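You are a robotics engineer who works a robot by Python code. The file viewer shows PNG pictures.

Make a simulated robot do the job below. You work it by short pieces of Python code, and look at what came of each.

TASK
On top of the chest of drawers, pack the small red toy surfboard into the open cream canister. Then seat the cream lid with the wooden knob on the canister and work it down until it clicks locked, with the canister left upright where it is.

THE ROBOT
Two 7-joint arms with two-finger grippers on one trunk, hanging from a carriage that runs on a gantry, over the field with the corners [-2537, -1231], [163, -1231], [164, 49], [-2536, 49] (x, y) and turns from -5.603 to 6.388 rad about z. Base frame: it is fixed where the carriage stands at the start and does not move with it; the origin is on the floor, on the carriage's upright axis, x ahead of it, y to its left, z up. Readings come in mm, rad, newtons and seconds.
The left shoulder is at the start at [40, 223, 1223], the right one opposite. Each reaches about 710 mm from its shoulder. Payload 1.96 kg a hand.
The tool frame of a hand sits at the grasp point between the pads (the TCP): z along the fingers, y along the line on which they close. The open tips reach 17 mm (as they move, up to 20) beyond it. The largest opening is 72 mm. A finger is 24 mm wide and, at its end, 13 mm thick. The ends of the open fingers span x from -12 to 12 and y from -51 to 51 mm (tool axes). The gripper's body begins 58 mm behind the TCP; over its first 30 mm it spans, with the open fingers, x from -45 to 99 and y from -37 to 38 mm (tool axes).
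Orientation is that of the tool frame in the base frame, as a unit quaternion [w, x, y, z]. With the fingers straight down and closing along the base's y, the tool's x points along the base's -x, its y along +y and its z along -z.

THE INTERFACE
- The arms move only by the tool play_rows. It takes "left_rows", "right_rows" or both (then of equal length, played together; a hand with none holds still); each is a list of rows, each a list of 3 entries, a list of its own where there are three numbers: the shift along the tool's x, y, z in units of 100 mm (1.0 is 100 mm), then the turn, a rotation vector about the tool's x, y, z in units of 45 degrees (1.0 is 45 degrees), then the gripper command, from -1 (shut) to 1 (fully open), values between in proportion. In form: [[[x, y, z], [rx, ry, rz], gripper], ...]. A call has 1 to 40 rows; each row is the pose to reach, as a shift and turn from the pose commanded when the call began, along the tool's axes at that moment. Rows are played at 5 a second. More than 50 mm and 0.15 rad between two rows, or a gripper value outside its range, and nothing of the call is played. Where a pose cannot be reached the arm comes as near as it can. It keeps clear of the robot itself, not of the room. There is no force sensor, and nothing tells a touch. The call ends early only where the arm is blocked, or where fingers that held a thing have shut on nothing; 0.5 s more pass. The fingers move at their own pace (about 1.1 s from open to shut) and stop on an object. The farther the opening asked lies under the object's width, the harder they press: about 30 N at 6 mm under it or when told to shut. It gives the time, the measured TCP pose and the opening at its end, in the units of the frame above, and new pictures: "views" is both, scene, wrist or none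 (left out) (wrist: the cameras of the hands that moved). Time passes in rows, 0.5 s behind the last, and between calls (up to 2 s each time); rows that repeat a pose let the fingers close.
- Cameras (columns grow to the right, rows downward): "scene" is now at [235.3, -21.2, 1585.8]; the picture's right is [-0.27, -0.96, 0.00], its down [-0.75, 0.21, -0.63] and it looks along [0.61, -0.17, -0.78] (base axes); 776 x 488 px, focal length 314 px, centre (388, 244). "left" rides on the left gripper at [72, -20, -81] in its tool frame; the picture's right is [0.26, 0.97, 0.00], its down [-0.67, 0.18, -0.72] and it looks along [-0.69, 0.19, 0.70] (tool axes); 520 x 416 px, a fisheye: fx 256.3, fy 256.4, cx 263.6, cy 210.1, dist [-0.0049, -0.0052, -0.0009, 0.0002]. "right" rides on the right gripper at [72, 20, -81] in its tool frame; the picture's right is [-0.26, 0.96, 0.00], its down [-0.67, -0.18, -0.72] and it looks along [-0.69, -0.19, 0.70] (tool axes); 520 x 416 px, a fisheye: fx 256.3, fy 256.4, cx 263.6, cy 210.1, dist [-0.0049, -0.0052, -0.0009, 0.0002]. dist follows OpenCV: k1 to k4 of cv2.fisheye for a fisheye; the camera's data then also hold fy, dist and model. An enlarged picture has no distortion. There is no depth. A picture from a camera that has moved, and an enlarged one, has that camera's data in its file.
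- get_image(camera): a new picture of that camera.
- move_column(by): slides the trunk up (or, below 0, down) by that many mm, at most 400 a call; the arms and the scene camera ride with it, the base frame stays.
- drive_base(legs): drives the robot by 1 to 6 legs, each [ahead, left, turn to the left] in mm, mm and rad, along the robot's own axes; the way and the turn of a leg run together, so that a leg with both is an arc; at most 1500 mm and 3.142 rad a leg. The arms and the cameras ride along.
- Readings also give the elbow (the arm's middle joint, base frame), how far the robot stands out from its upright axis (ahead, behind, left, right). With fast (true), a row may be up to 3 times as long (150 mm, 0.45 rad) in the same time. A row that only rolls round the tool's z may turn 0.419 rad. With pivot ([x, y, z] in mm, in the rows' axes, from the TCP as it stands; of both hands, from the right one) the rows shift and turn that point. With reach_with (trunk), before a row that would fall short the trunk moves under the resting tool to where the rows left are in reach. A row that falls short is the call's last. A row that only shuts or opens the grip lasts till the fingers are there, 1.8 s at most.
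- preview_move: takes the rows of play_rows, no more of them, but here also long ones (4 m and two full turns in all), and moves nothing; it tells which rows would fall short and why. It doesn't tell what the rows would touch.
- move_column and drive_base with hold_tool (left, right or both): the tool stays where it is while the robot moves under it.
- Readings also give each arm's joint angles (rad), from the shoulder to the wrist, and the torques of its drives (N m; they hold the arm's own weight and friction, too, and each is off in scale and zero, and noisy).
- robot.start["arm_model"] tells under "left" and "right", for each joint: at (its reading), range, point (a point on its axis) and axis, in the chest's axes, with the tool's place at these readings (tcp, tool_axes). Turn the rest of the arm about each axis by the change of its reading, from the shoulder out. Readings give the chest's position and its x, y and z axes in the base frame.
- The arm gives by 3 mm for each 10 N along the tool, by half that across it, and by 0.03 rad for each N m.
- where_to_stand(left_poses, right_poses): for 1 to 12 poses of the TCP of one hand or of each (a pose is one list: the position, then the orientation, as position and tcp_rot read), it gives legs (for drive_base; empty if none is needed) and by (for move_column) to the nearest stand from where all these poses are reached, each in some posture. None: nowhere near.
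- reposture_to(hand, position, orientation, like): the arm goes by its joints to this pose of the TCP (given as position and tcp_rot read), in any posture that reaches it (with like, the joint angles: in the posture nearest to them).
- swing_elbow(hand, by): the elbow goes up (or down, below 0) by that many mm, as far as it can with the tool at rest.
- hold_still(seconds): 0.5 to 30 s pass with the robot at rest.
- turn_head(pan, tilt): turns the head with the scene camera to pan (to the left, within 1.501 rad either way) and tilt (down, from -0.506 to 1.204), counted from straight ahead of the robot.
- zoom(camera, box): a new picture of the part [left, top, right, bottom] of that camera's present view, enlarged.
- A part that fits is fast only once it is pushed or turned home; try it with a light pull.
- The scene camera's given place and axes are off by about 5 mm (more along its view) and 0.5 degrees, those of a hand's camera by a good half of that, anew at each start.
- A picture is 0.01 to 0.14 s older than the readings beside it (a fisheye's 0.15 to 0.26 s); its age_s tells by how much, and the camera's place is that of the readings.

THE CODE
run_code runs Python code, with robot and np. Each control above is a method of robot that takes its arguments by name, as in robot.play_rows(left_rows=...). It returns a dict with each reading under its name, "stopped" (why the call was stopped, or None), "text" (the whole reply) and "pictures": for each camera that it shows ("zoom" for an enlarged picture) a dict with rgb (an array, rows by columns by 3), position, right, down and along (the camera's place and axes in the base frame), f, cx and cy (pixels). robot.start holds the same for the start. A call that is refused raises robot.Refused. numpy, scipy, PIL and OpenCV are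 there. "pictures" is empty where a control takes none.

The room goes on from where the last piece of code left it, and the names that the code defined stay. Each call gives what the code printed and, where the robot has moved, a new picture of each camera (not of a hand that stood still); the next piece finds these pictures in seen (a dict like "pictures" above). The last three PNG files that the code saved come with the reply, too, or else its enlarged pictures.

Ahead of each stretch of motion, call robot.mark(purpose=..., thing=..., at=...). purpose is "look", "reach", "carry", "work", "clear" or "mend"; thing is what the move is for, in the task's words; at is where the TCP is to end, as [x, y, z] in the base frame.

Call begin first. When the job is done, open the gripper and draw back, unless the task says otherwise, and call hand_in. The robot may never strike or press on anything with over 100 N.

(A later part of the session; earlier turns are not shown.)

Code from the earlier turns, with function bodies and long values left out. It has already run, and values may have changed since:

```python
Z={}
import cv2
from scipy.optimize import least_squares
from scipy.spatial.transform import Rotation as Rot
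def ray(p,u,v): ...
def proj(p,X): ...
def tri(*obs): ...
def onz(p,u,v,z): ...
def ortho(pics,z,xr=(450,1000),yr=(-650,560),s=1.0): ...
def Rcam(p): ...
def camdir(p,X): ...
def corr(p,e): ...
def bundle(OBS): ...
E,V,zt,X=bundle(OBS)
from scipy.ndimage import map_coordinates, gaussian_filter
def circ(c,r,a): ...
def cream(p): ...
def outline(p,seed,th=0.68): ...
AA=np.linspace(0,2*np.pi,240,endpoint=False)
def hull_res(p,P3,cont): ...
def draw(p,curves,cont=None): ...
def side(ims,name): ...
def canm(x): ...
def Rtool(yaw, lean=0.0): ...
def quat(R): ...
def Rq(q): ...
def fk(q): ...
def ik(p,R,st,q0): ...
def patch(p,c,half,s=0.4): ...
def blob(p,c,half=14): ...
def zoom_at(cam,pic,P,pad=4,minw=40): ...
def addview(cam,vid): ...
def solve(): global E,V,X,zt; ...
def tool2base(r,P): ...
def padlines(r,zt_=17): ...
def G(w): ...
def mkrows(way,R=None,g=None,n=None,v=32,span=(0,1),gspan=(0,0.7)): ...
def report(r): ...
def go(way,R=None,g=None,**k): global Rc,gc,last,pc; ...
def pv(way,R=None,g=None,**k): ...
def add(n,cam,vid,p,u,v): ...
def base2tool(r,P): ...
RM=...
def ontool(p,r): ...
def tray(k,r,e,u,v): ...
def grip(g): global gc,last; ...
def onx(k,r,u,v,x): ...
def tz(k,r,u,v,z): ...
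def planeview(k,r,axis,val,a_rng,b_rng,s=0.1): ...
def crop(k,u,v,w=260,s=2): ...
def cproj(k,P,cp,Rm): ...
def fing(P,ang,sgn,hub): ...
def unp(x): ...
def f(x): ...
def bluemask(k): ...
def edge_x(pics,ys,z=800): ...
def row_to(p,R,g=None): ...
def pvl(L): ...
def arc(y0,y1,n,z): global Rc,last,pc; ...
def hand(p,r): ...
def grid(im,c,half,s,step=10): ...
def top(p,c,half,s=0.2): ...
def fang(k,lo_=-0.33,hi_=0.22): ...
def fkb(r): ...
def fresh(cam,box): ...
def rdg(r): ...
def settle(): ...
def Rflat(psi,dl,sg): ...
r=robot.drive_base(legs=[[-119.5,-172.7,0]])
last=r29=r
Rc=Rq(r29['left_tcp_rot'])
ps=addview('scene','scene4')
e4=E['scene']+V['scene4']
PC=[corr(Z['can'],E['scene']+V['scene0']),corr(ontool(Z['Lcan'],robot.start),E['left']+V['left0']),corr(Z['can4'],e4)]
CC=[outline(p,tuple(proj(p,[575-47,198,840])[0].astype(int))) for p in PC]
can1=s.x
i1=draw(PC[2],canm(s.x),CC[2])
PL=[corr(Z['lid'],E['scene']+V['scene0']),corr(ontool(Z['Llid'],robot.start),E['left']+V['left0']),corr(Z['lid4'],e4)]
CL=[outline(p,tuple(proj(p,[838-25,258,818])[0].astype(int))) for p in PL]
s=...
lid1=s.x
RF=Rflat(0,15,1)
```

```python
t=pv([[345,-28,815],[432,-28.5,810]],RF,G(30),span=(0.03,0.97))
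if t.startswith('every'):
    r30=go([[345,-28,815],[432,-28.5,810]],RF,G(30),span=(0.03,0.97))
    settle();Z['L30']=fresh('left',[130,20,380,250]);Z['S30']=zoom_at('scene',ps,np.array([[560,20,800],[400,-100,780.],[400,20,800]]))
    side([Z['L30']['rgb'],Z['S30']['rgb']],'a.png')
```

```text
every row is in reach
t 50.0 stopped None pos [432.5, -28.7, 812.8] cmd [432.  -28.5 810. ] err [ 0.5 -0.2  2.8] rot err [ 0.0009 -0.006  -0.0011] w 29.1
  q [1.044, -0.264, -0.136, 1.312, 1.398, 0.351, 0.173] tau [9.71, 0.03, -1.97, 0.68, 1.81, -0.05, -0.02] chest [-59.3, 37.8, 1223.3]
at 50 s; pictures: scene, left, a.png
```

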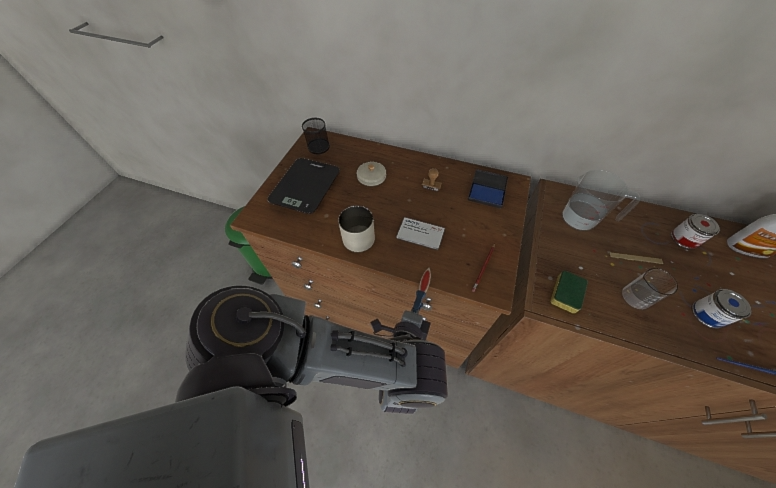

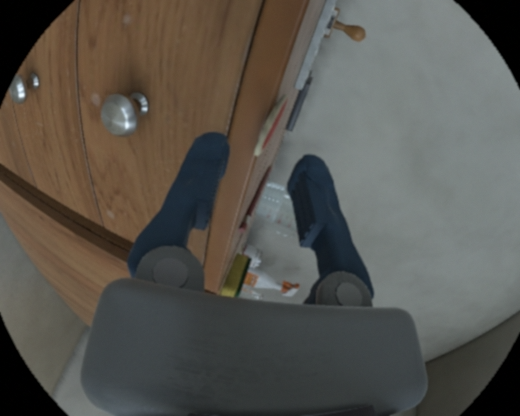

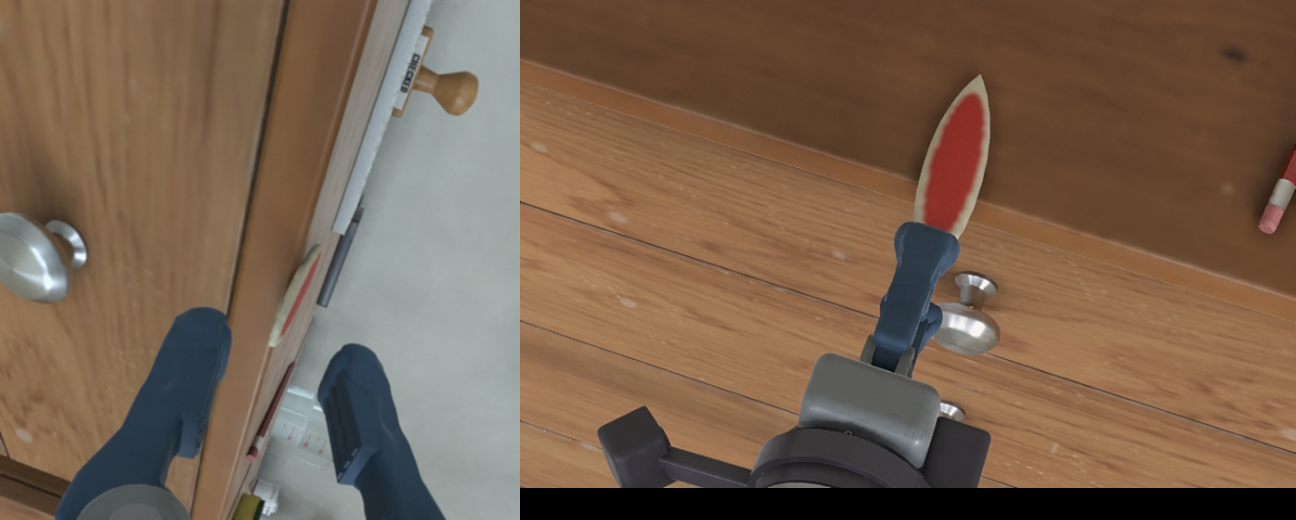

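```python
Z['L30z']=robot.zoom(camera='left',box=[225,85,315,175])['pictures']['zoom']
def fkb(r):
    p,R,_,_=fk(np.array(r['left_joint angles']));return np.array(r['chest axes']).T@p+r['chest position']
print(fkb(r30),r30['left_position'])
def sideview(p,y,xr,zr,s=0.1):
    Xg,Zg=np.meshgrid(np.arange(*xr,s),np.arange(zr[1],zr[0],-s))
    uv=proj(p,np.stack([Xg.ravel(),np.full(Xg.size,y),Zg.ravel()],1)).reshape(Xg.shape+(2,)).astype(np.float32)
    im=np.clip(cv2.remap(p['rgb'],uv[...,0],uv[...,1],cv2.INTER_CUBIC)*1.4,0,255).astype(np.uint8)
    for x in range(xr[0],xr[1],10): u=int((x-xr[0])/s);im[::4,u]=255;cv2.putText(im,str(x),(u+2,12),0,.4,(255,255,0))
    for z in range(zr[1],zr[0],-5): v=int((zr[1]-z)/s);im[v,::4]=255;cv2.putText(im,str(z),(2,v-2),0,.4,(255,255,0))
    return im
side([sideview(hand(Z['L30z'],r30),-28,(440,560),(785,820))],'a.png')
a=corr(Z['S30'],e4)
print('finger centre seen by scene',onz(a,928-520,225,834),'board',onz(a,948-520,205,802.5))
```

```text
[431.7899 -28.994  811.8461] [432.5, -28.7, 812.8]
finger centre seen by scene [457.3493 -26.5485 834.    ] board [483.9235 -30.082  802.5   ]
at 50 s; pictures: a.png
```

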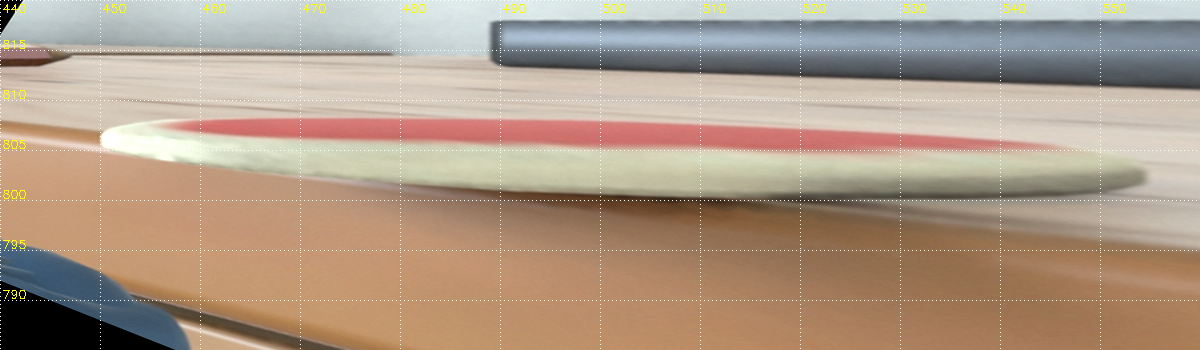

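```python
r31=go([[469.3,-28.5,806.5]],n=5);print(fkb(r31))
Z['L31']=fresh('left',[150,70,370,290])
if not r31['stopped']:
    r32=grip(-1.0);settle()
    Z['L32']=fresh('left',[150,70,370,290]);Z['S32']=zoom_at('scene',ps,np.array([[560,20,800],[400,-100,780.],[400,20,800]]))
    side([Z['L31']['rgb'],Z['L32']['rgb']],'a.png');side([Z['S32']['rgb']],'b.png')
```

```text
t 51.4 stopped None pos [470.5, -30.2, 807.9] cmd [469.3 -28.5 806.5] err [ 1.2 -1.7  1.4] rot err [ 0.0009 -0.006  -0.0011] w 29.1
  q [1.052, -0.199, -0.195, 1.23, 1.286, 0.377, 0.08] tau [10.36, 0.53, -2.39, 0.1, 1.84, -0.01, -0.03] chest [-59.2, 37.8, 1223.3]
[469.6008 -30.748  808.9268]
t 52.5 stopped None pos [470.8, -30.2, 808.2] cmd [469.3 -28.5 806.5] err [ 1.5 -1.7  1.7] rot err [ 0.0017 -0.0091 -0.0022] w 4.3
  q [1.051, -0.199, -0.195, 1.229, 1.288, 0.375, 0.08] tau [9.18, -0.2, -2.08, -0.09, 1.71, -0.06, 0.0] chest [-59.2, 37.8, 1223.3]
at 53 s; pictures: scene, left, a.png, b.png
```

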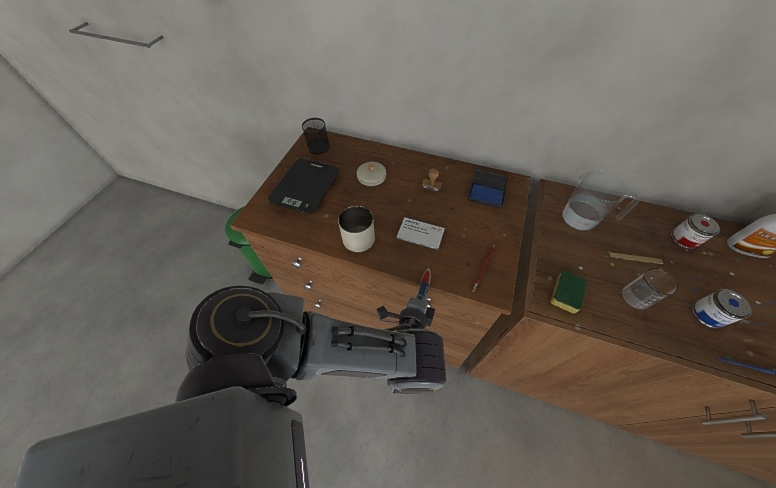

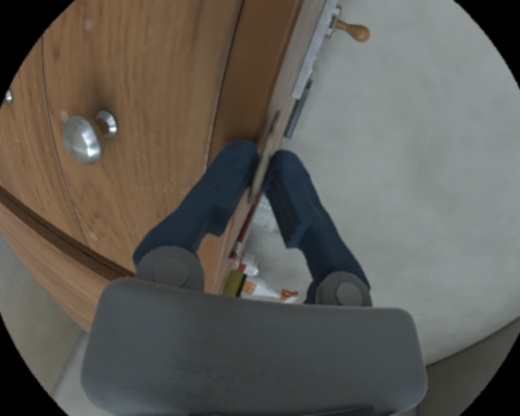

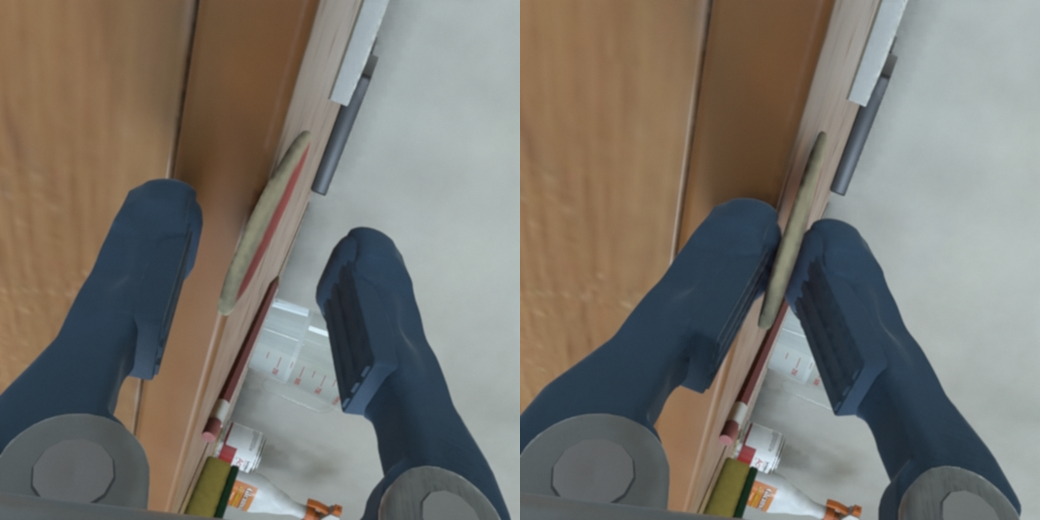

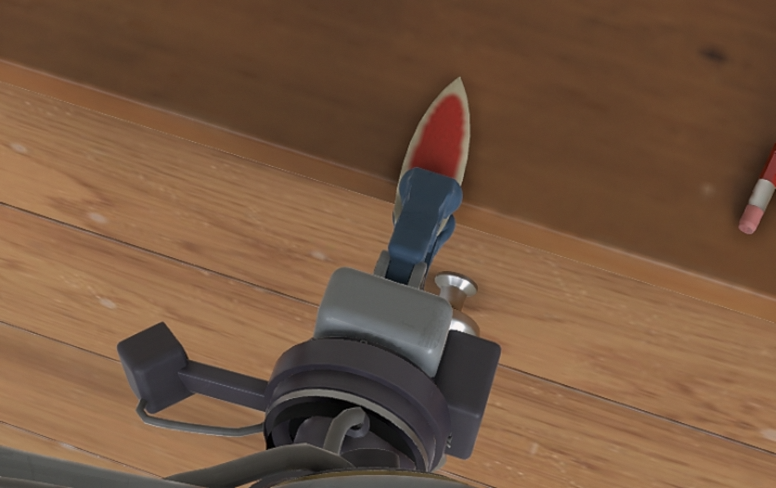

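```python
RI=Rflat(0,66,1)
way=[[476,-27,850],[505,50,960],[540,150,1000],[556,199,995]]
t=pv(way,RI,span=(0.12,0.85))
if t.startswith('every'):
    robot.mark(purpose='carry',thing='small red toy surfboard',at=[583,199,876])
    r33=go(way,RI,span=(0.12,0.85),n=18);settle()
    Z['L33']=fresh('left',[130,0,400,260]);Z['S33']=zoom_at('scene',ps,np.vstack([circ([575,198,800],55,AA),circ([556,198,1010],45,AA)]))
    side([draw(hand(Z['L33'],r33),canm(can1)),draw(corr(Z['S33'],e4),canm(can1)+[tool2base(r33,[[0,0,z] for z in range(0,78,2)])])],'a.png')
```

```text
every row is in reach
t 56.5 stopped None pos [556.0, 198.6, 996.7] cmd [556. 199. 995.] err [ 0.  -0.4  1.7] rot err [-0.0005 -0.0042 -0.0044] w 2.9
  q [2.456, 0.569, -1.133, 1.908, -0.457, 0.009, -1.587] tau [5.74, -8.44, -2.88, -3.18, 0.05, 0.51, 0.01] chest [-59.3, 37.8, 1223.3]
at 57 s; pictures: scene, left, a.png
```

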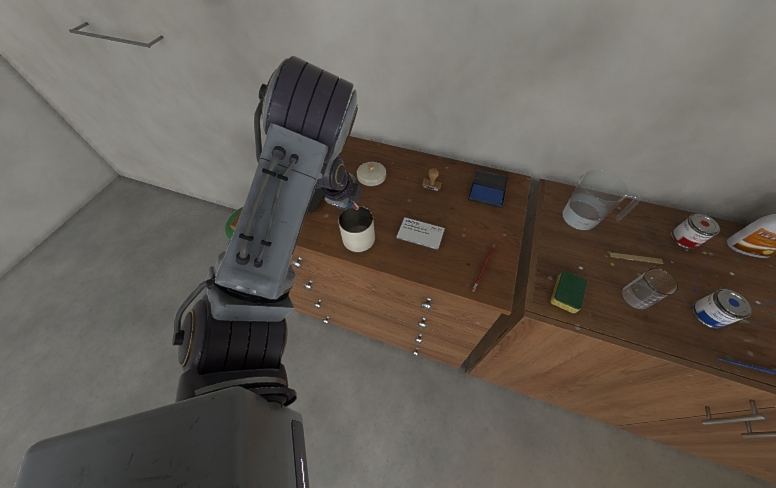

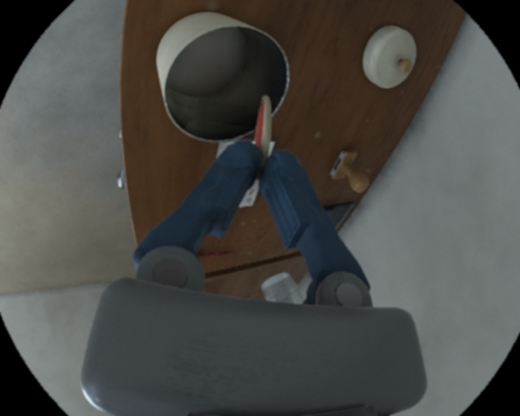

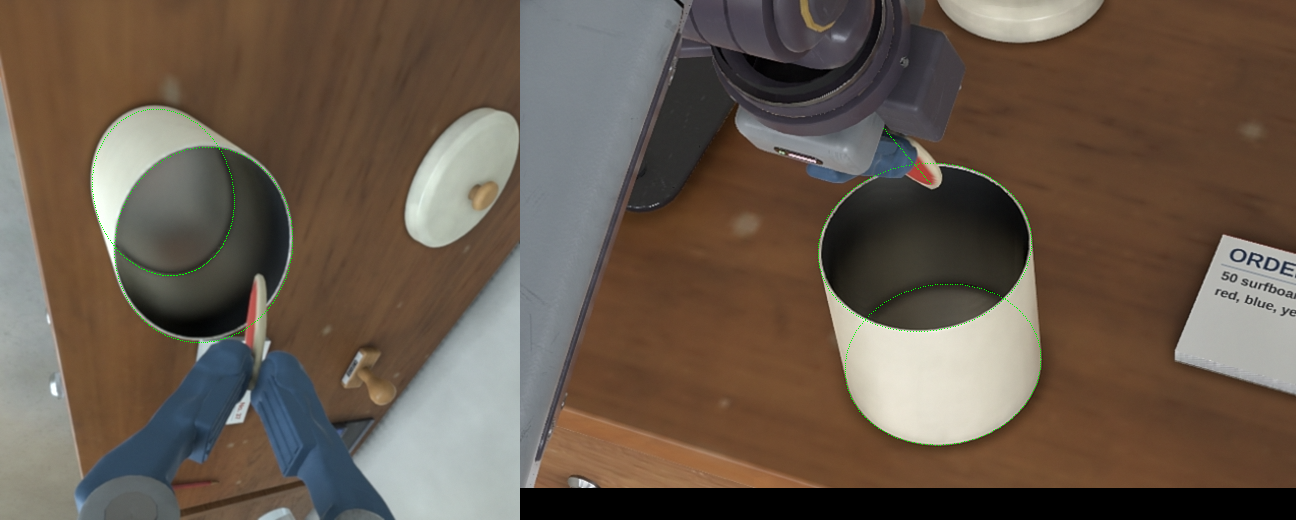

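```python
Z['L33lid']=robot.zoom(camera='left',box=[345,12,435,102])['pictures']['zoom']
Z['L33can']=robot.zoom(camera='left',box=[145,0,305,160])['pictures']['zoom']
Z['L33b']=robot.zoom(camera='left',box=[205,80,325,200])['pictures']['zoom']
Z['S33b']=zoom_at('scene',ps,circ([585,198,935],35,AA))
P,res=tri((hand(Z['L33'],r33),258,274),(corr(Z['S33'],e4),418,187.5));print(P,res,base2tool(r33,P))
side([Z['L33b']['rgb'],Z['S33b']['rgb']],'a.png')
```

```text
[598.8 201.5 908.7] [0.8, 0.8] [[ 3.1334  2.8849 97.8065]]
at 57 s; pictures: a.png
```

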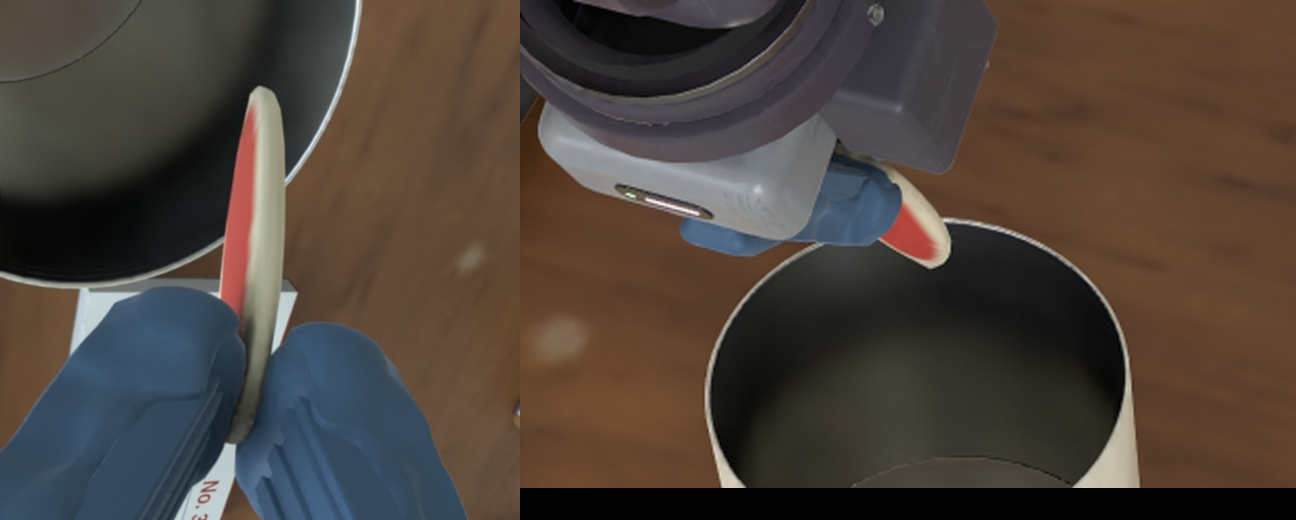

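```python
robot.mark(purpose='carry',thing='small red toy surfboard',at=[571,198,890])
r34=go([[571,198,889]],n=6);settle()
Z['L34']=fresh('left',[130,0,400,260]);Z['S34']=zoom_at('scene',ps,np.vstack([circ([575,198,800],55,AA),circ([556,198,940],45,AA)]))
side([Z['L34']['rgb'],Z['S34']['rgb']],'a.png')
```

```text
t 58.3 stopped None pos [570.2, 197.7, 891.1] cmd [571. 198. 889.] err [-0.8 -0.3  2.1] rot err [-0.0005 -0.0042 -0.0044] w 2.9
  q [2.154, 0.85, -0.791, 1.662, -0.325, 0.138, -1.576] tau [6.58, -6.6, -2.21, -2.52, -0.03, 0.39, 0.0] chest [-59.2, 37.8, 1222.9]
at 58 s; pictures: scene, left, a.png
```

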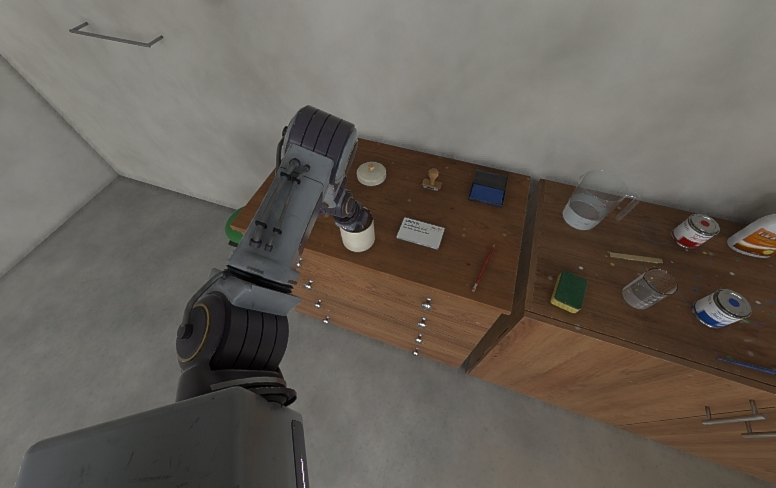

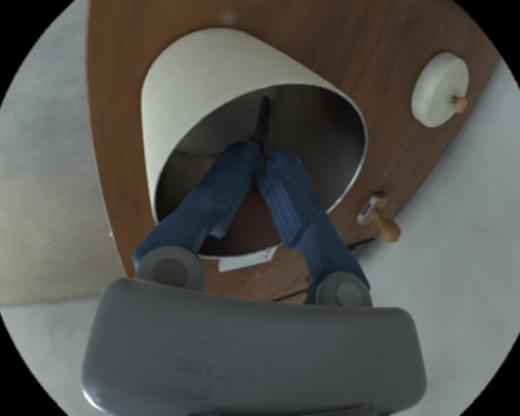

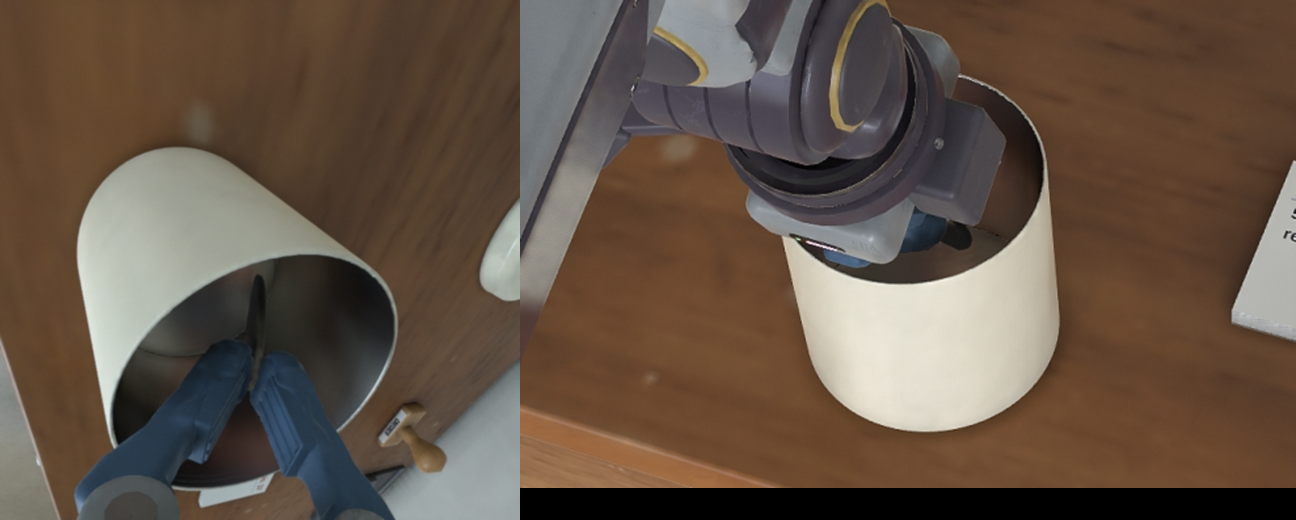

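```python
robot.mark(purpose='clear',thing='small red toy surfboard',at=[610,215,955])
r=grip(G(26))
if r['stopped']: pc=np.array(r['left_position'],float);print(r['text'])
way=[[572,198,925],[585,203,950],[610,215,958]]
t=pv(way,Rtool(-90),G(42),gspan=(0.5,1))
if t.startswith('every'):
    r35=go(way,Rtool(-90),G(42),gspan=(0.5,1),n=8);settle()
    Z['L35']=fresh('left',[80,0,330,220]);Z['S35']=zoom_at('scene',ps,np.vstack([circ([575,198,800],55,AA),circ([576,198,900],55,AA)]))
    side([np.clip(Z['L35']['rgb']*1.6,0,255).astype(np.uint8),np.clip(Z['S35']['rgb']*1.6,0,255).astype(np.uint8)],'a.png')
```

```text
t 59.0 stopped None pos [570.2, 197.7, 891.1] cmd [571. 198. 889.] err [-0.8 -0.3  2.1] rot err [-0.0005 -0.0042 -0.0044] w 26.0
  q [2.154, 0.85, -0.791, 1.662, -0.325, 0.138, -1.576] tau [6.6, -6.9, -2.13, -2.52, 0.0, 0.43, 0.0] chest [-59.3, 37.8, 1222.9]
every row is in reach
t 61.9 stopped None pos [609.4, 214.2, 957.8] cmd [610. 215. 958.] err [-0.6 -0.8 -0.2] rot err [-0.0014 -0.0042 -0.0057] w 42.4
  q [2.217, 0.932, -0.853, 1.117, -0.417, -0.787, -1.452] tau [6.37, -8.15, -1.43, -4.62, 0.07, -0.03, 0.05] chest [-59.2, 37.8, 1222.9]
at 62 s; pictures: scene, left, a.png
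```

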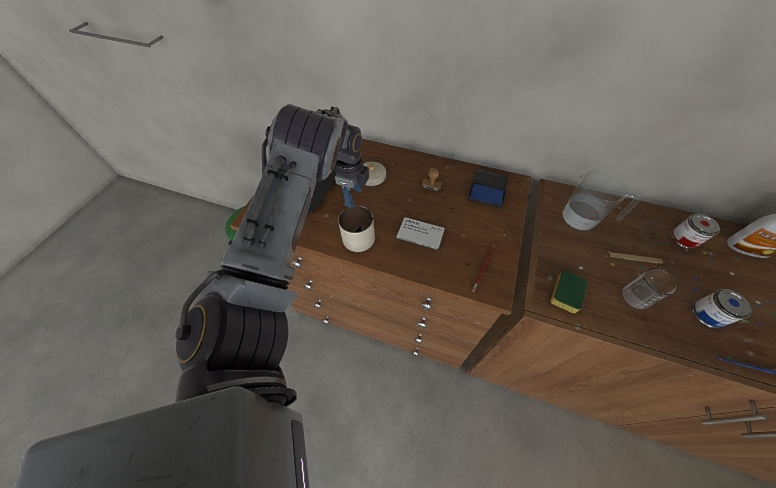

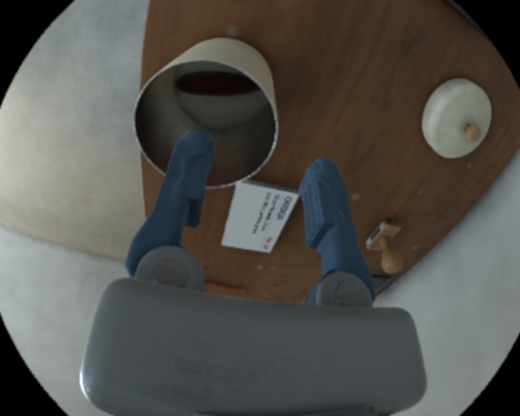

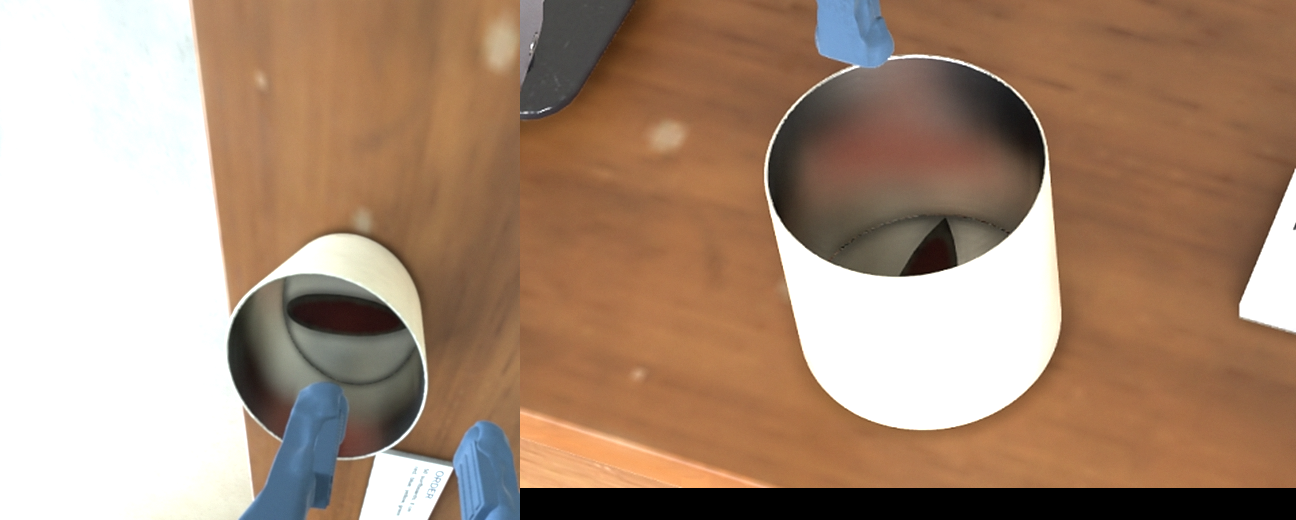

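```python
Z['L35can']=robot.zoom(camera='left',box=[125,28,290,193])['pictures']['zoom']
Z['L35lid']=robot.zoom(camera='left',box=[410,68,505,168])['pictures']['zoom']
def hand(p,r):  # camera on the true tool frame
    q=dict(p);R=Rq(r['left_tcp_rot']);q['position']=np.array(r['left_position'])+R@np.array([66.2,-16.2,-79.7]);q['right'],q['down'],q['along']=(R@RM@Rot.from_rotvec([-0.0006,0.0015,0]).as_matrix()).T;return q
def rimfit(p,c,R,fixR=True,w=3.0,angs=AA):
    g=gaussian_filter(p['rgb'].astype(float),(.7,.7,0));x=np.array(c,float)
    for it in range(3):
        pts=[]
        for a_ in angs:
            rs=np.arange(R-w,R+w,.05);P=np.stack([x[0]+rs*np.cos(a_),x[1]+rs*np.sin(a_),np.full(rs.size,x[2])],1);uv=proj(p,P)
            if uv.min()<1 or uv[:,0].max()>g.shape[1]-2 or uv[:,1].max()>g.shape[0]-2: continue
            v=np.stack([map_coordinates(g[...,k],[uv[:,1],uv[:,0]],order=1) for k in range(3)],1)
            if (v[:,2]>1.25*v[:,0]+6).any(): continue
            d=np.gradient(v[:,2]);i=d.argmax()
            if d[i]>1.0: pts.append(uv[i])
        pts=np.array(pts);rays=[ray(p,*q) for q in pts];o=rays[0][0];D=np.array([d for _,d in rays])
        def f(y):
            z=y[2] if fixR else c[2];Q=o+D*((z-o[2])/D[:,2])[:,None];return np.hypot(Q[:,0]-y[0],Q[:,1]-y[1])-(R if fixR else y[2])
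        s=least_squares(f,[x[0],x[1],x[2] if fixR else R],loss='cauchy',f_scale=.2)
        x[:2]=s.x[:2]
        if fixR:x[2]=s.x[2]
        else:R=s.x[2]
    return x.round(2),round(R,2),len(pts),round(float(np.median(abs(s.fun))),2)
for k,e in[('can',E['scene']+V['scene0']),('can4',e4),('S35',e4)]: print(k,rimfit(corr(Z[k],e),[575.8,199.3,896.5],47,False))
print(fkb(r35),r35['left_position'],fkb(r33),r33['left_position'])
for k,r_ in[('L35can',r35),('L33can',r33)]: print(k,rimfit(hand(Z[k],rdg(r_)),[575.8,199.3,896.5],46.85,True,4))
def vplane(p,c,half=58,zr=(790,860),s=.15):
    d=np.array(c[:2])-p['position'][:2];d/=np.linalg.norm(d);n=np.array([d[1],-d[0]])
    A,Zg=np.meshgrid(np.arange(-half,half,s),np.arange(zr[1],zr[0],-s))
    uv=proj(p,np.stack([c[0]+n[0]*A.ravel(),c[1]+n[1]*A.ravel(),Zg.ravel()],1)).reshape(A.shape+(2,)).astype(np.float32)
    im=cv2.remap(p['rgb'],uv[...,0],uv[...,1],cv2.INTER_CUBIC)
    for x in range(-int(half/10)*10,half,10): u=int((x+half)/s);im[::4,u]=255
    for z in range(zr[1],zr[0],-5): v=int((zr[1]-z)/s);im[v,::4]=255;cv2.putText(im,str(z),(2,v-2),0,.4,(255,255,0))
    return im
side([vplane(p,lid1,22,(810,860),.1) for p in PL],'a.png');side([Z['L35lid']['rgb'],Z['L33lid']['rgb']],'b.png')
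```

```text
can (array([575.74, 199.25, 896.5 ]), np.float64(47.0), 240, 0.1)
can4 (array([575.6 , 199.18, 896.5 ]), np.float64(46.98), 240, 0.1)
S35 (array([575.63, 199.01, 896.5 ]), np.float64(47.01), 229, 0.1)
[609.8682 213.7739 958.974 ] [609.4, 214.2, 957.8] [555.8279 196.9532 996.738 ] [556.0, 198.6, 996.7]
L35can (array([576.  , 196.76, 894.65]), 46.85, 213, 0.09)
L33can (array([575.79, 199.19, 893.81]), 46.85, 237, 0.1)
at 62 s; pictures: a.png, b.png
```

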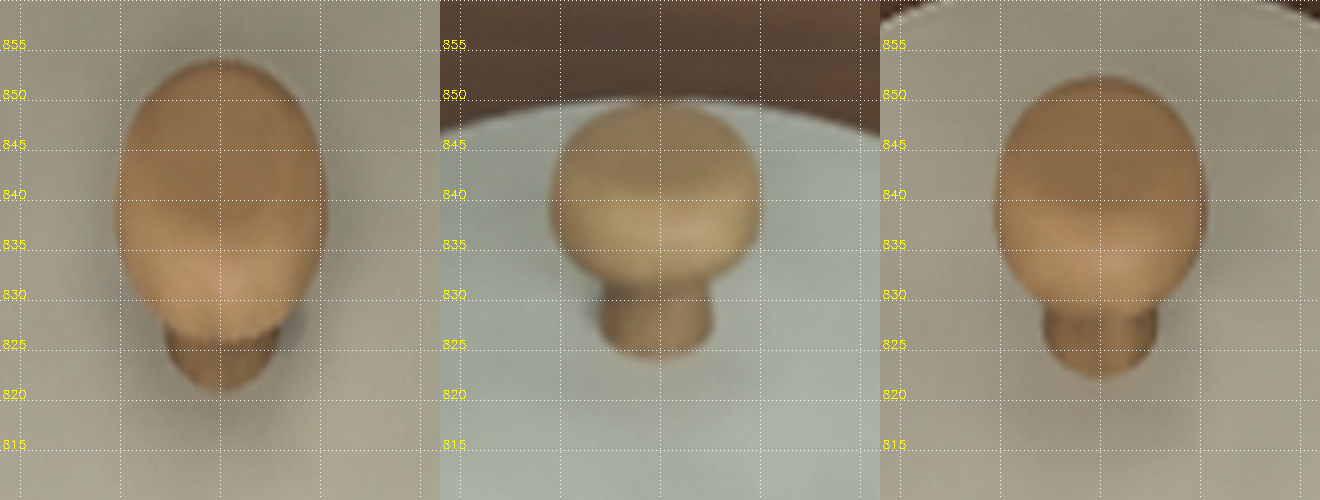

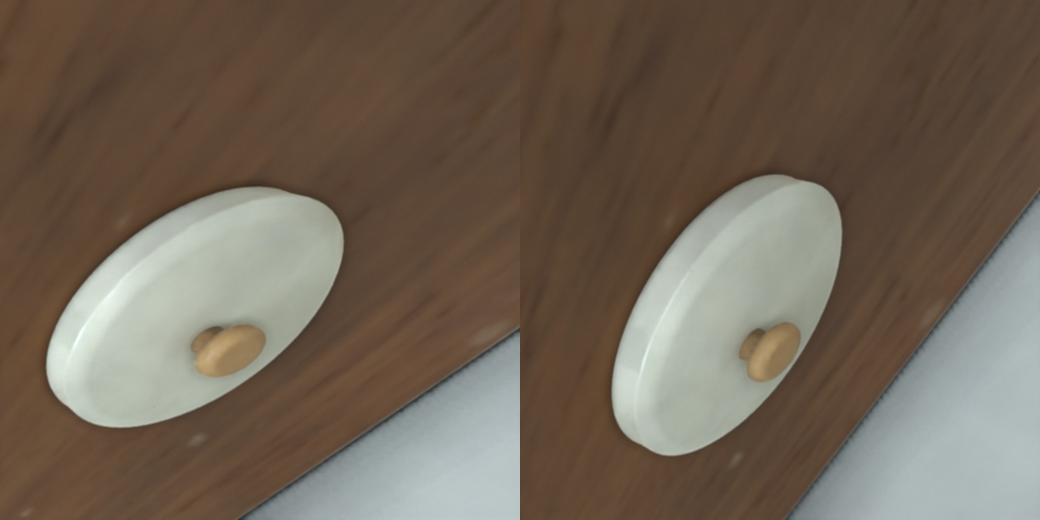

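```python
robot.mark(purpose='reach',thing='cream lid with the wooden knob',at=[838.3,258.8,848])
c0=np.array(last['chest position']);A0=np.array(last['chest axes']).T
def ride(r):
    global pc,Rc,last
    c0=np.array(last['chest position']);A0=np.array(last['chest axes']).T;c1=np.array(r['chest position']);A1=np.array(r['chest axes']).T
    Rz=Rot.from_euler('z',np.arctan2(A1[1,0],A1[0,0])-np.arctan2(A0[1,0],A0[0,0])).as_matrix()
    c1[2]=c0[2];pc=c1+Rz@(pc-c0);Rc=Rz@Rc;last=r;report(r)
r=robot.drive_base(legs=[[118.8,179.3,0]]);ride(r);print(r['robot x, y, heading'])
way=[[838.3,258.5,878]]
t=pv(way+[[838.3,258.5,847]],Rtool(-90))
if t.startswith('every') and not r['stopped']:
    r36=go(way,Rtool(-90),n=6);settle();print(fkb(r36))
```

```text
t 63.8 stopped None pos [821.0, 220.2, 958.1] cmd [819.1 220.  958. ] err [1.9 0.2 0.1] rot err [-0.0014 -0.0042 -0.0063] w 42.4
  q [2.217, 0.932, -0.853, 1.121, -0.417, -0.784, -1.452] tau [7.05, -8.67, -1.59, -4.56, 0.01, -0.02, 0.01] chest [151.0, 38.6, 1223.3]
[155.9, 37.7, -0.961]
every row is in reach
t 66.2 stopped None pos [838.6, 258.3, 879.0] cmd [838.3 258.5 878. ] err [ 0.3 -0.2  1. ] rot err [ 0.0014 -0.0071 -0.0071] w 42.4
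  q [1.492, 1.196, -0.122, 0.593, -0.325, -0.916, -1.546] tau [6.1, 1.7, -0.88, -4.78, -0.07, 0.1, 0.04] chest [151.4, 38.5, 1223.3]
[837.3606 257.5703 879.1545]
at 66 s; pictures: scene, right, left
```

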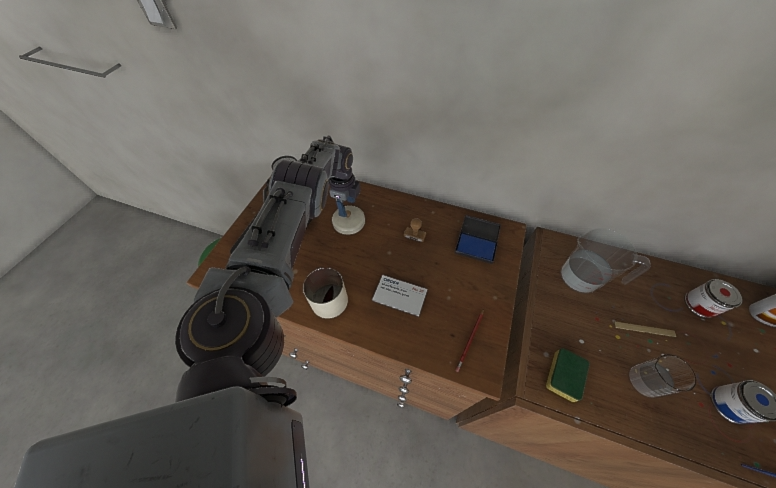

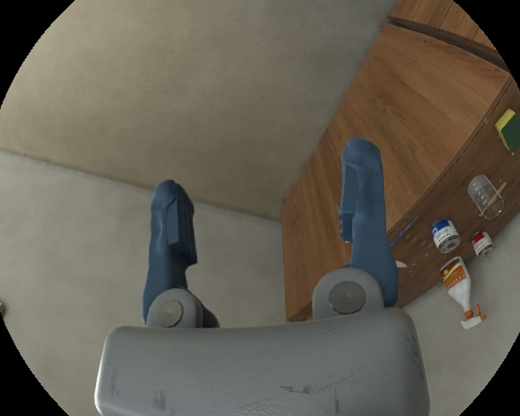

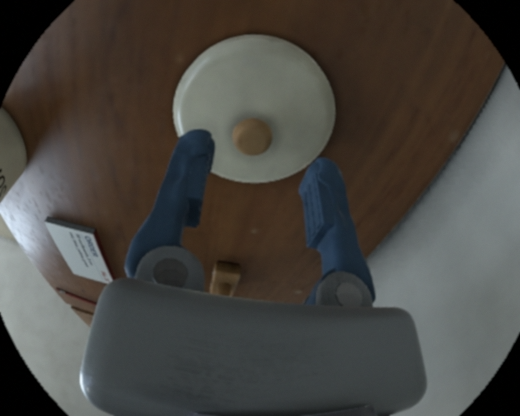

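```python
Z['L36']=fresh('left',[160,20,350,210])
def lidcontour(p,seed):
    im=gaussian_filter(p['rgb'].astype(float),(.8,.8,0));blue=(im[...,2]>1.2*im[...,0]+3)
    m=((im[...,1]/(im[...,0]+1)>0.86)&~blue).astype(np.uint8)
    n,l=cv2.connectedComponents(m);m=(l==l[seed[1],seed[0]]).astype(np.uint8)
    c=max(cv2.findContours(m,cv2.RETR_EXTERNAL,cv2.CHAIN_APPROX_NONE)[0],key=len)[:,0]
    bd=cv2.dilate(blue.astype(np.uint8),np.ones((13,13)));c=c[bd[c[:,1],c[:,0]]==0].astype(float)
    ctr=c.mean(0);out=[];t=np.arange(-5,5,.25)
    for q in c:
        d=(q-ctr)/np.linalg.norm(q-ctr);v=map_coordinates(im[...,1],[q[1]+t*d[1],q[0]+t*d[0]],order=1);out.append(q+d*(t[np.gradient(gaussian_filter(v,2)).argmin()]-.5))
    return np.array(out)
# radius from the scene views with the same edge rule
CL2=[lidcontour(PL[i],tuple(proj(PL[i],[813,258,818])[0].astype(int))) for i in range(3)]
s=least_squares(lambda x:np.concatenate([hull_res(p,np.vstack(canm(x)),c) for p,c in zip(PL,CL2)]),lid1,loss='cauchy');print('lid',s.x);lid2=s.x
RL=lid2[2];HL=lid2[4]-lid2[3]
p=hand(Z['L36'],r36);c=lidcontour(p,(260,150))
lm=lambda x:[circ([x[0],x[1],x[2]],RL,AA),circ([x[0],x[1],x[2]+HL],RL,AA)]
s=least_squares(lambda x:hull_res(p,np.vstack(lm(x)),c),[838,258,801],loss='cauchy');print(s.x,np.median(abs(s.fun)),base2tool(r36,s.x))
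side([draw(p,lm(s.x)+[circ(s.x+[0,0,38.5],10.5,AA[::3])],c)],'a.png')
```

```text
lid [838.1437 258.7483  50.1028 801.5498 818.1592]
[834.8337 257.8728 799.3491] 0.46071009858806633 [[-0.5684 -4.3256 79.6216]]
at 66 s; pictures: a.png
```

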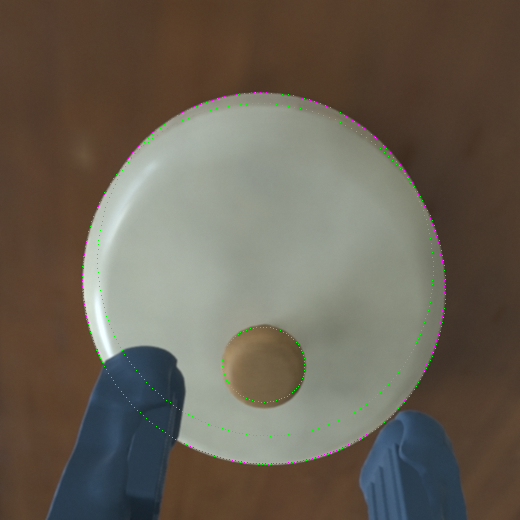

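```python
Rc=Rot.from_rotvec([0,-0.0055,-0.0065]).as_matrix()@Rc
r37=go([[835.0,258.0,846.3]],Rtool(-90),G(36),n=5);print(fkb(r37))
if not r37['stopped']:
    r38=grip(-1.0);settle();print(fkb(r38))
    Z['L38']=fresh('left',[140,30,380,270]);print(fang('L38'))
    ps=robot.get_image(camera='scene')['pictures']['scene'];Z['S38']=zoom_at('scene',ps,np.vstack([circ([838,258,800],58,AA),circ([838,258,860],58,AA)]))
    side([Z['L38']['rgb'],Z['S38']['rgb']],'a.png')
```

```text
t 67.7 stopped None pos [835.1, 257.2, 846.1] cmd [835.  258.  846.3] err [ 0.1 -0.8 -0.2] rot err [-0.0028  0.0028 -0.    ] w 35.1
  q [1.082, 1.175, 0.349, 0.405, -0.192, -0.977, -1.649] tau [6.07, 7.3, -0.71, -4.85, -0.05, 0.12, 0.03] chest [151.5, 38.5, 1223.3]
[833.866  256.6327 847.4433]
t 68.7 stopped None pos [835.0, 257.2, 845.9] cmd [835.  258.  846.3] err [ 0.  -0.8 -0.4] rot err [-0.0028 -0.     -0.    ] w 17.4
  q [1.082, 1.175, 0.349, 0.407, -0.192, -0.976, -1.649] tau [5.74, 7.49, -0.43, -5.25, 0.02, 0.03, 0.01] chest [151.4, 38.5, 1223.3]
[833.3432 256.5544 846.9632]
-0.226
at 69 s; pictures: scene, left, a.png
```

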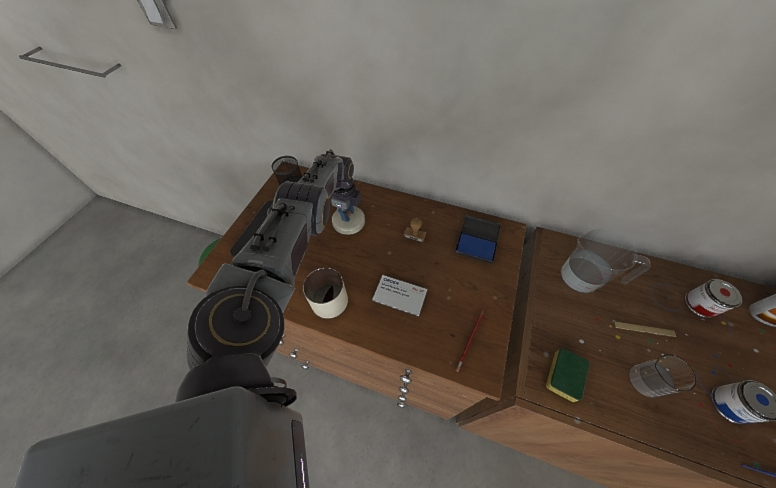

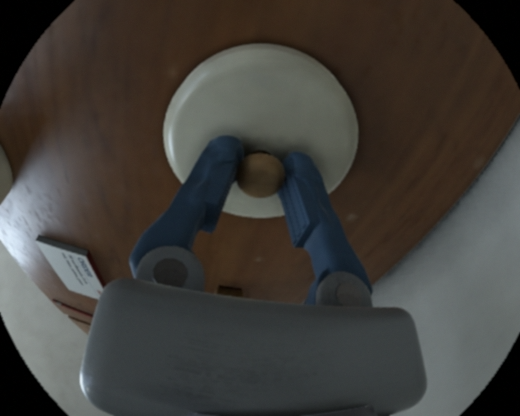

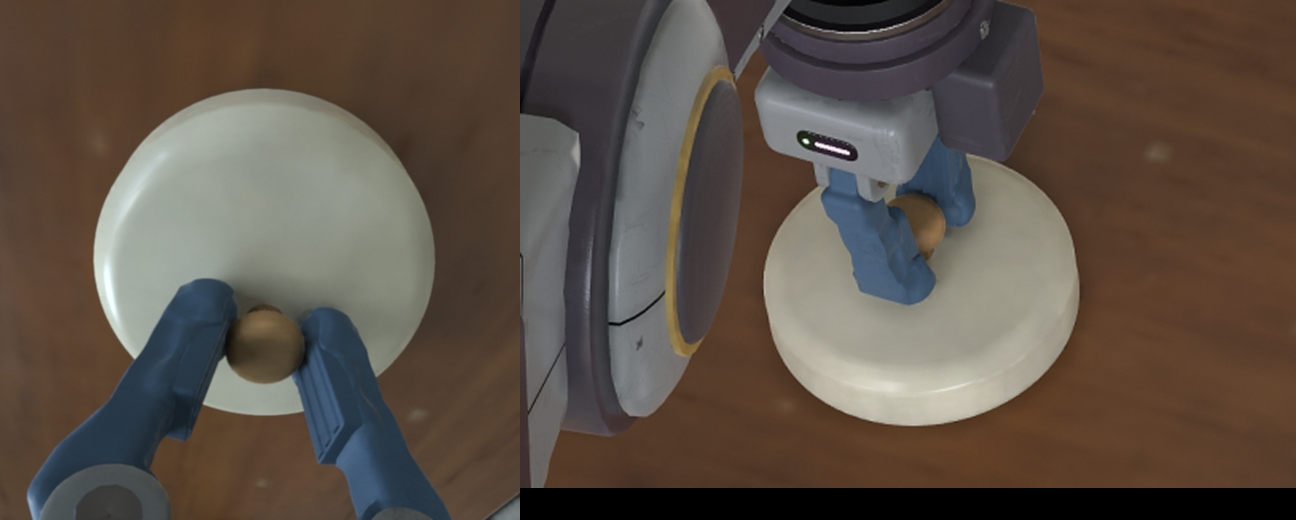

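```python
def lid_in_tool(k,r,x0=(0,0,46.5),tilt=False):
    p=hand(Z[k],r);c=lidcontour(p,(265,170))
    def m(x):
        Rl=Rot.from_rotvec([x[3],x[4],0]).as_matrix() if tilt else np.eye(3)
        return [tool2base(r,circ([0,0,h],RL,AA)@Rl.T+x[:3]) for h in(0,-HL)]
    s=least_squares(lambda x:hull_res(p,np.vstack(m(x)),c),list(x0)+([0,0] if tilt else []),loss='cauchy')
    return s.x,float(np.median(abs(s.fun))),draw(p,m(s.x),c)
print(lid_in_tool('L38',r38)[:2],lid_in_tool('L38',r38,tilt=True)[:2])
robot.mark(purpose='carry',thing='cream lid with the wooden knob',at=[575.7,199,945])
way=[[828,255,890],[785,225,950],[726,199,968]]
t=pv(way)
if t.startswith('every'):
    r39=go(way,n=10)
    if not r39['stopped']:
        r=robot.drive_base(legs=[[-85.3,-123.4,0]]);ride(r);r40=r
```

```text
(array([-0.305 ,  0.3336, 46.8035]), 0.49237872047970654) (array([-0.454 ,  0.3606, 47.0289, -0.0014, -0.0208]), 0.3220733873592394)
every row is in reach
t 71.2 stopped None pos [726.5, 199.1, 966.5] cmd [726. 199. 968.] err [ 0.5  0.1 -1.5] rot err [ 0.     -0.0028  0.0028] w 17.4
  q [2.36, 0.634, -1.068, 1.74, -0.483, -0.457, -1.506] tau [7.0, -8.53, -2.94, -2.85, -0.03, 0.07, 0.0] chest [151.4, 38.5, 1223.7]
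t 72.8 stopped None pos [577.4, 199.7, 966.8] cmd [576.6 199.6 968. ] err [ 0.8  0.1 -1.2] rot err [0.     0.     0.0028] w 17.4
  q [2.36, 0.634, -1.066, 1.738, -0.483, -0.459, -1.506] tau [6.51, -8.36, -2.98, -2.9, 0.04, 0.11, -0.02] chest [2.0, 39.1, 1222.1]
at 73 s; pictures: scene, right, left
```

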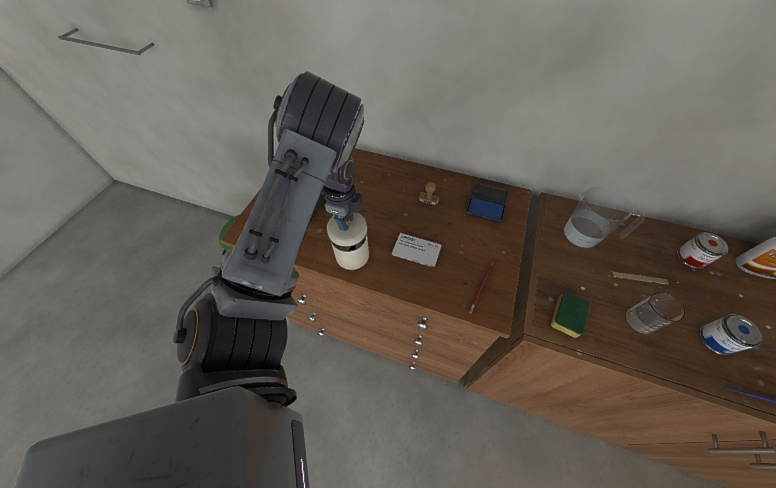

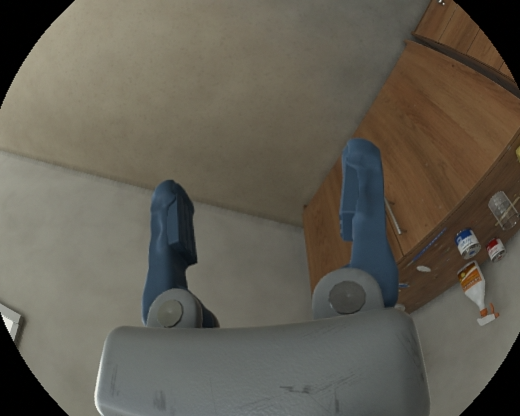

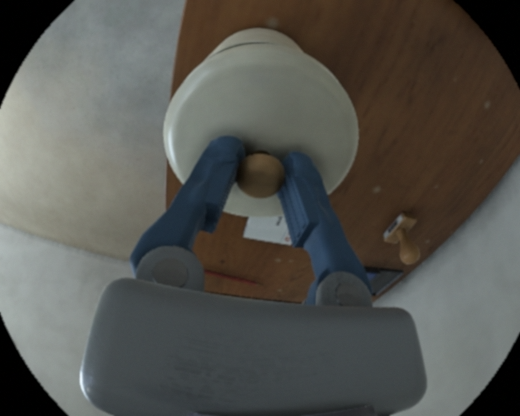

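```python
Z['L40']=fresh('left',[140,30,380,270]);Z['L40z']=robot.zoom(camera='left',box=[190,0,330,110])['pictures']['zoom']
ps=addview('scene','scene5');pl=robot.get_image(camera='left')['pictures']['left']
Z['S40']=zoom_at('scene',ps,np.vstack([circ([576,199,800],52,AA),circ([576,199,945],52,AA)]))
side([draw(hand(Z['L40z'],r40),canm(can1)),Z['L40z']['rgb'],np.clip(128+2*(Z['L40']['rgb'].astype(int)-Z['L38']['rgb']),0,255).astype(np.uint8)],'a.png')
side([Z['S40']['rgb'],draw(corr(Z['S40'],E['scene']),canm(can1)+lm(tool2base(r40,[-.3,.3,46.8])[0]))],'b.png')
```

```text
scene5 A [ 0.7 -0.4]; scene5 B [ 0.8 -0.3]; scene5 C [ 0.8 -0.3]; scene5 D [ 0.5 -0.3]; scene5 E [ 0.8 -0.4]; scene5 F [ 0.6 -0.4]; scene5 G [ 0.8 -0.4]; scene5 H [ 0.9 -0.4]; scene5 J [ 0.9 -0.4];
at 73 s; pictures: a.png, b.png
```

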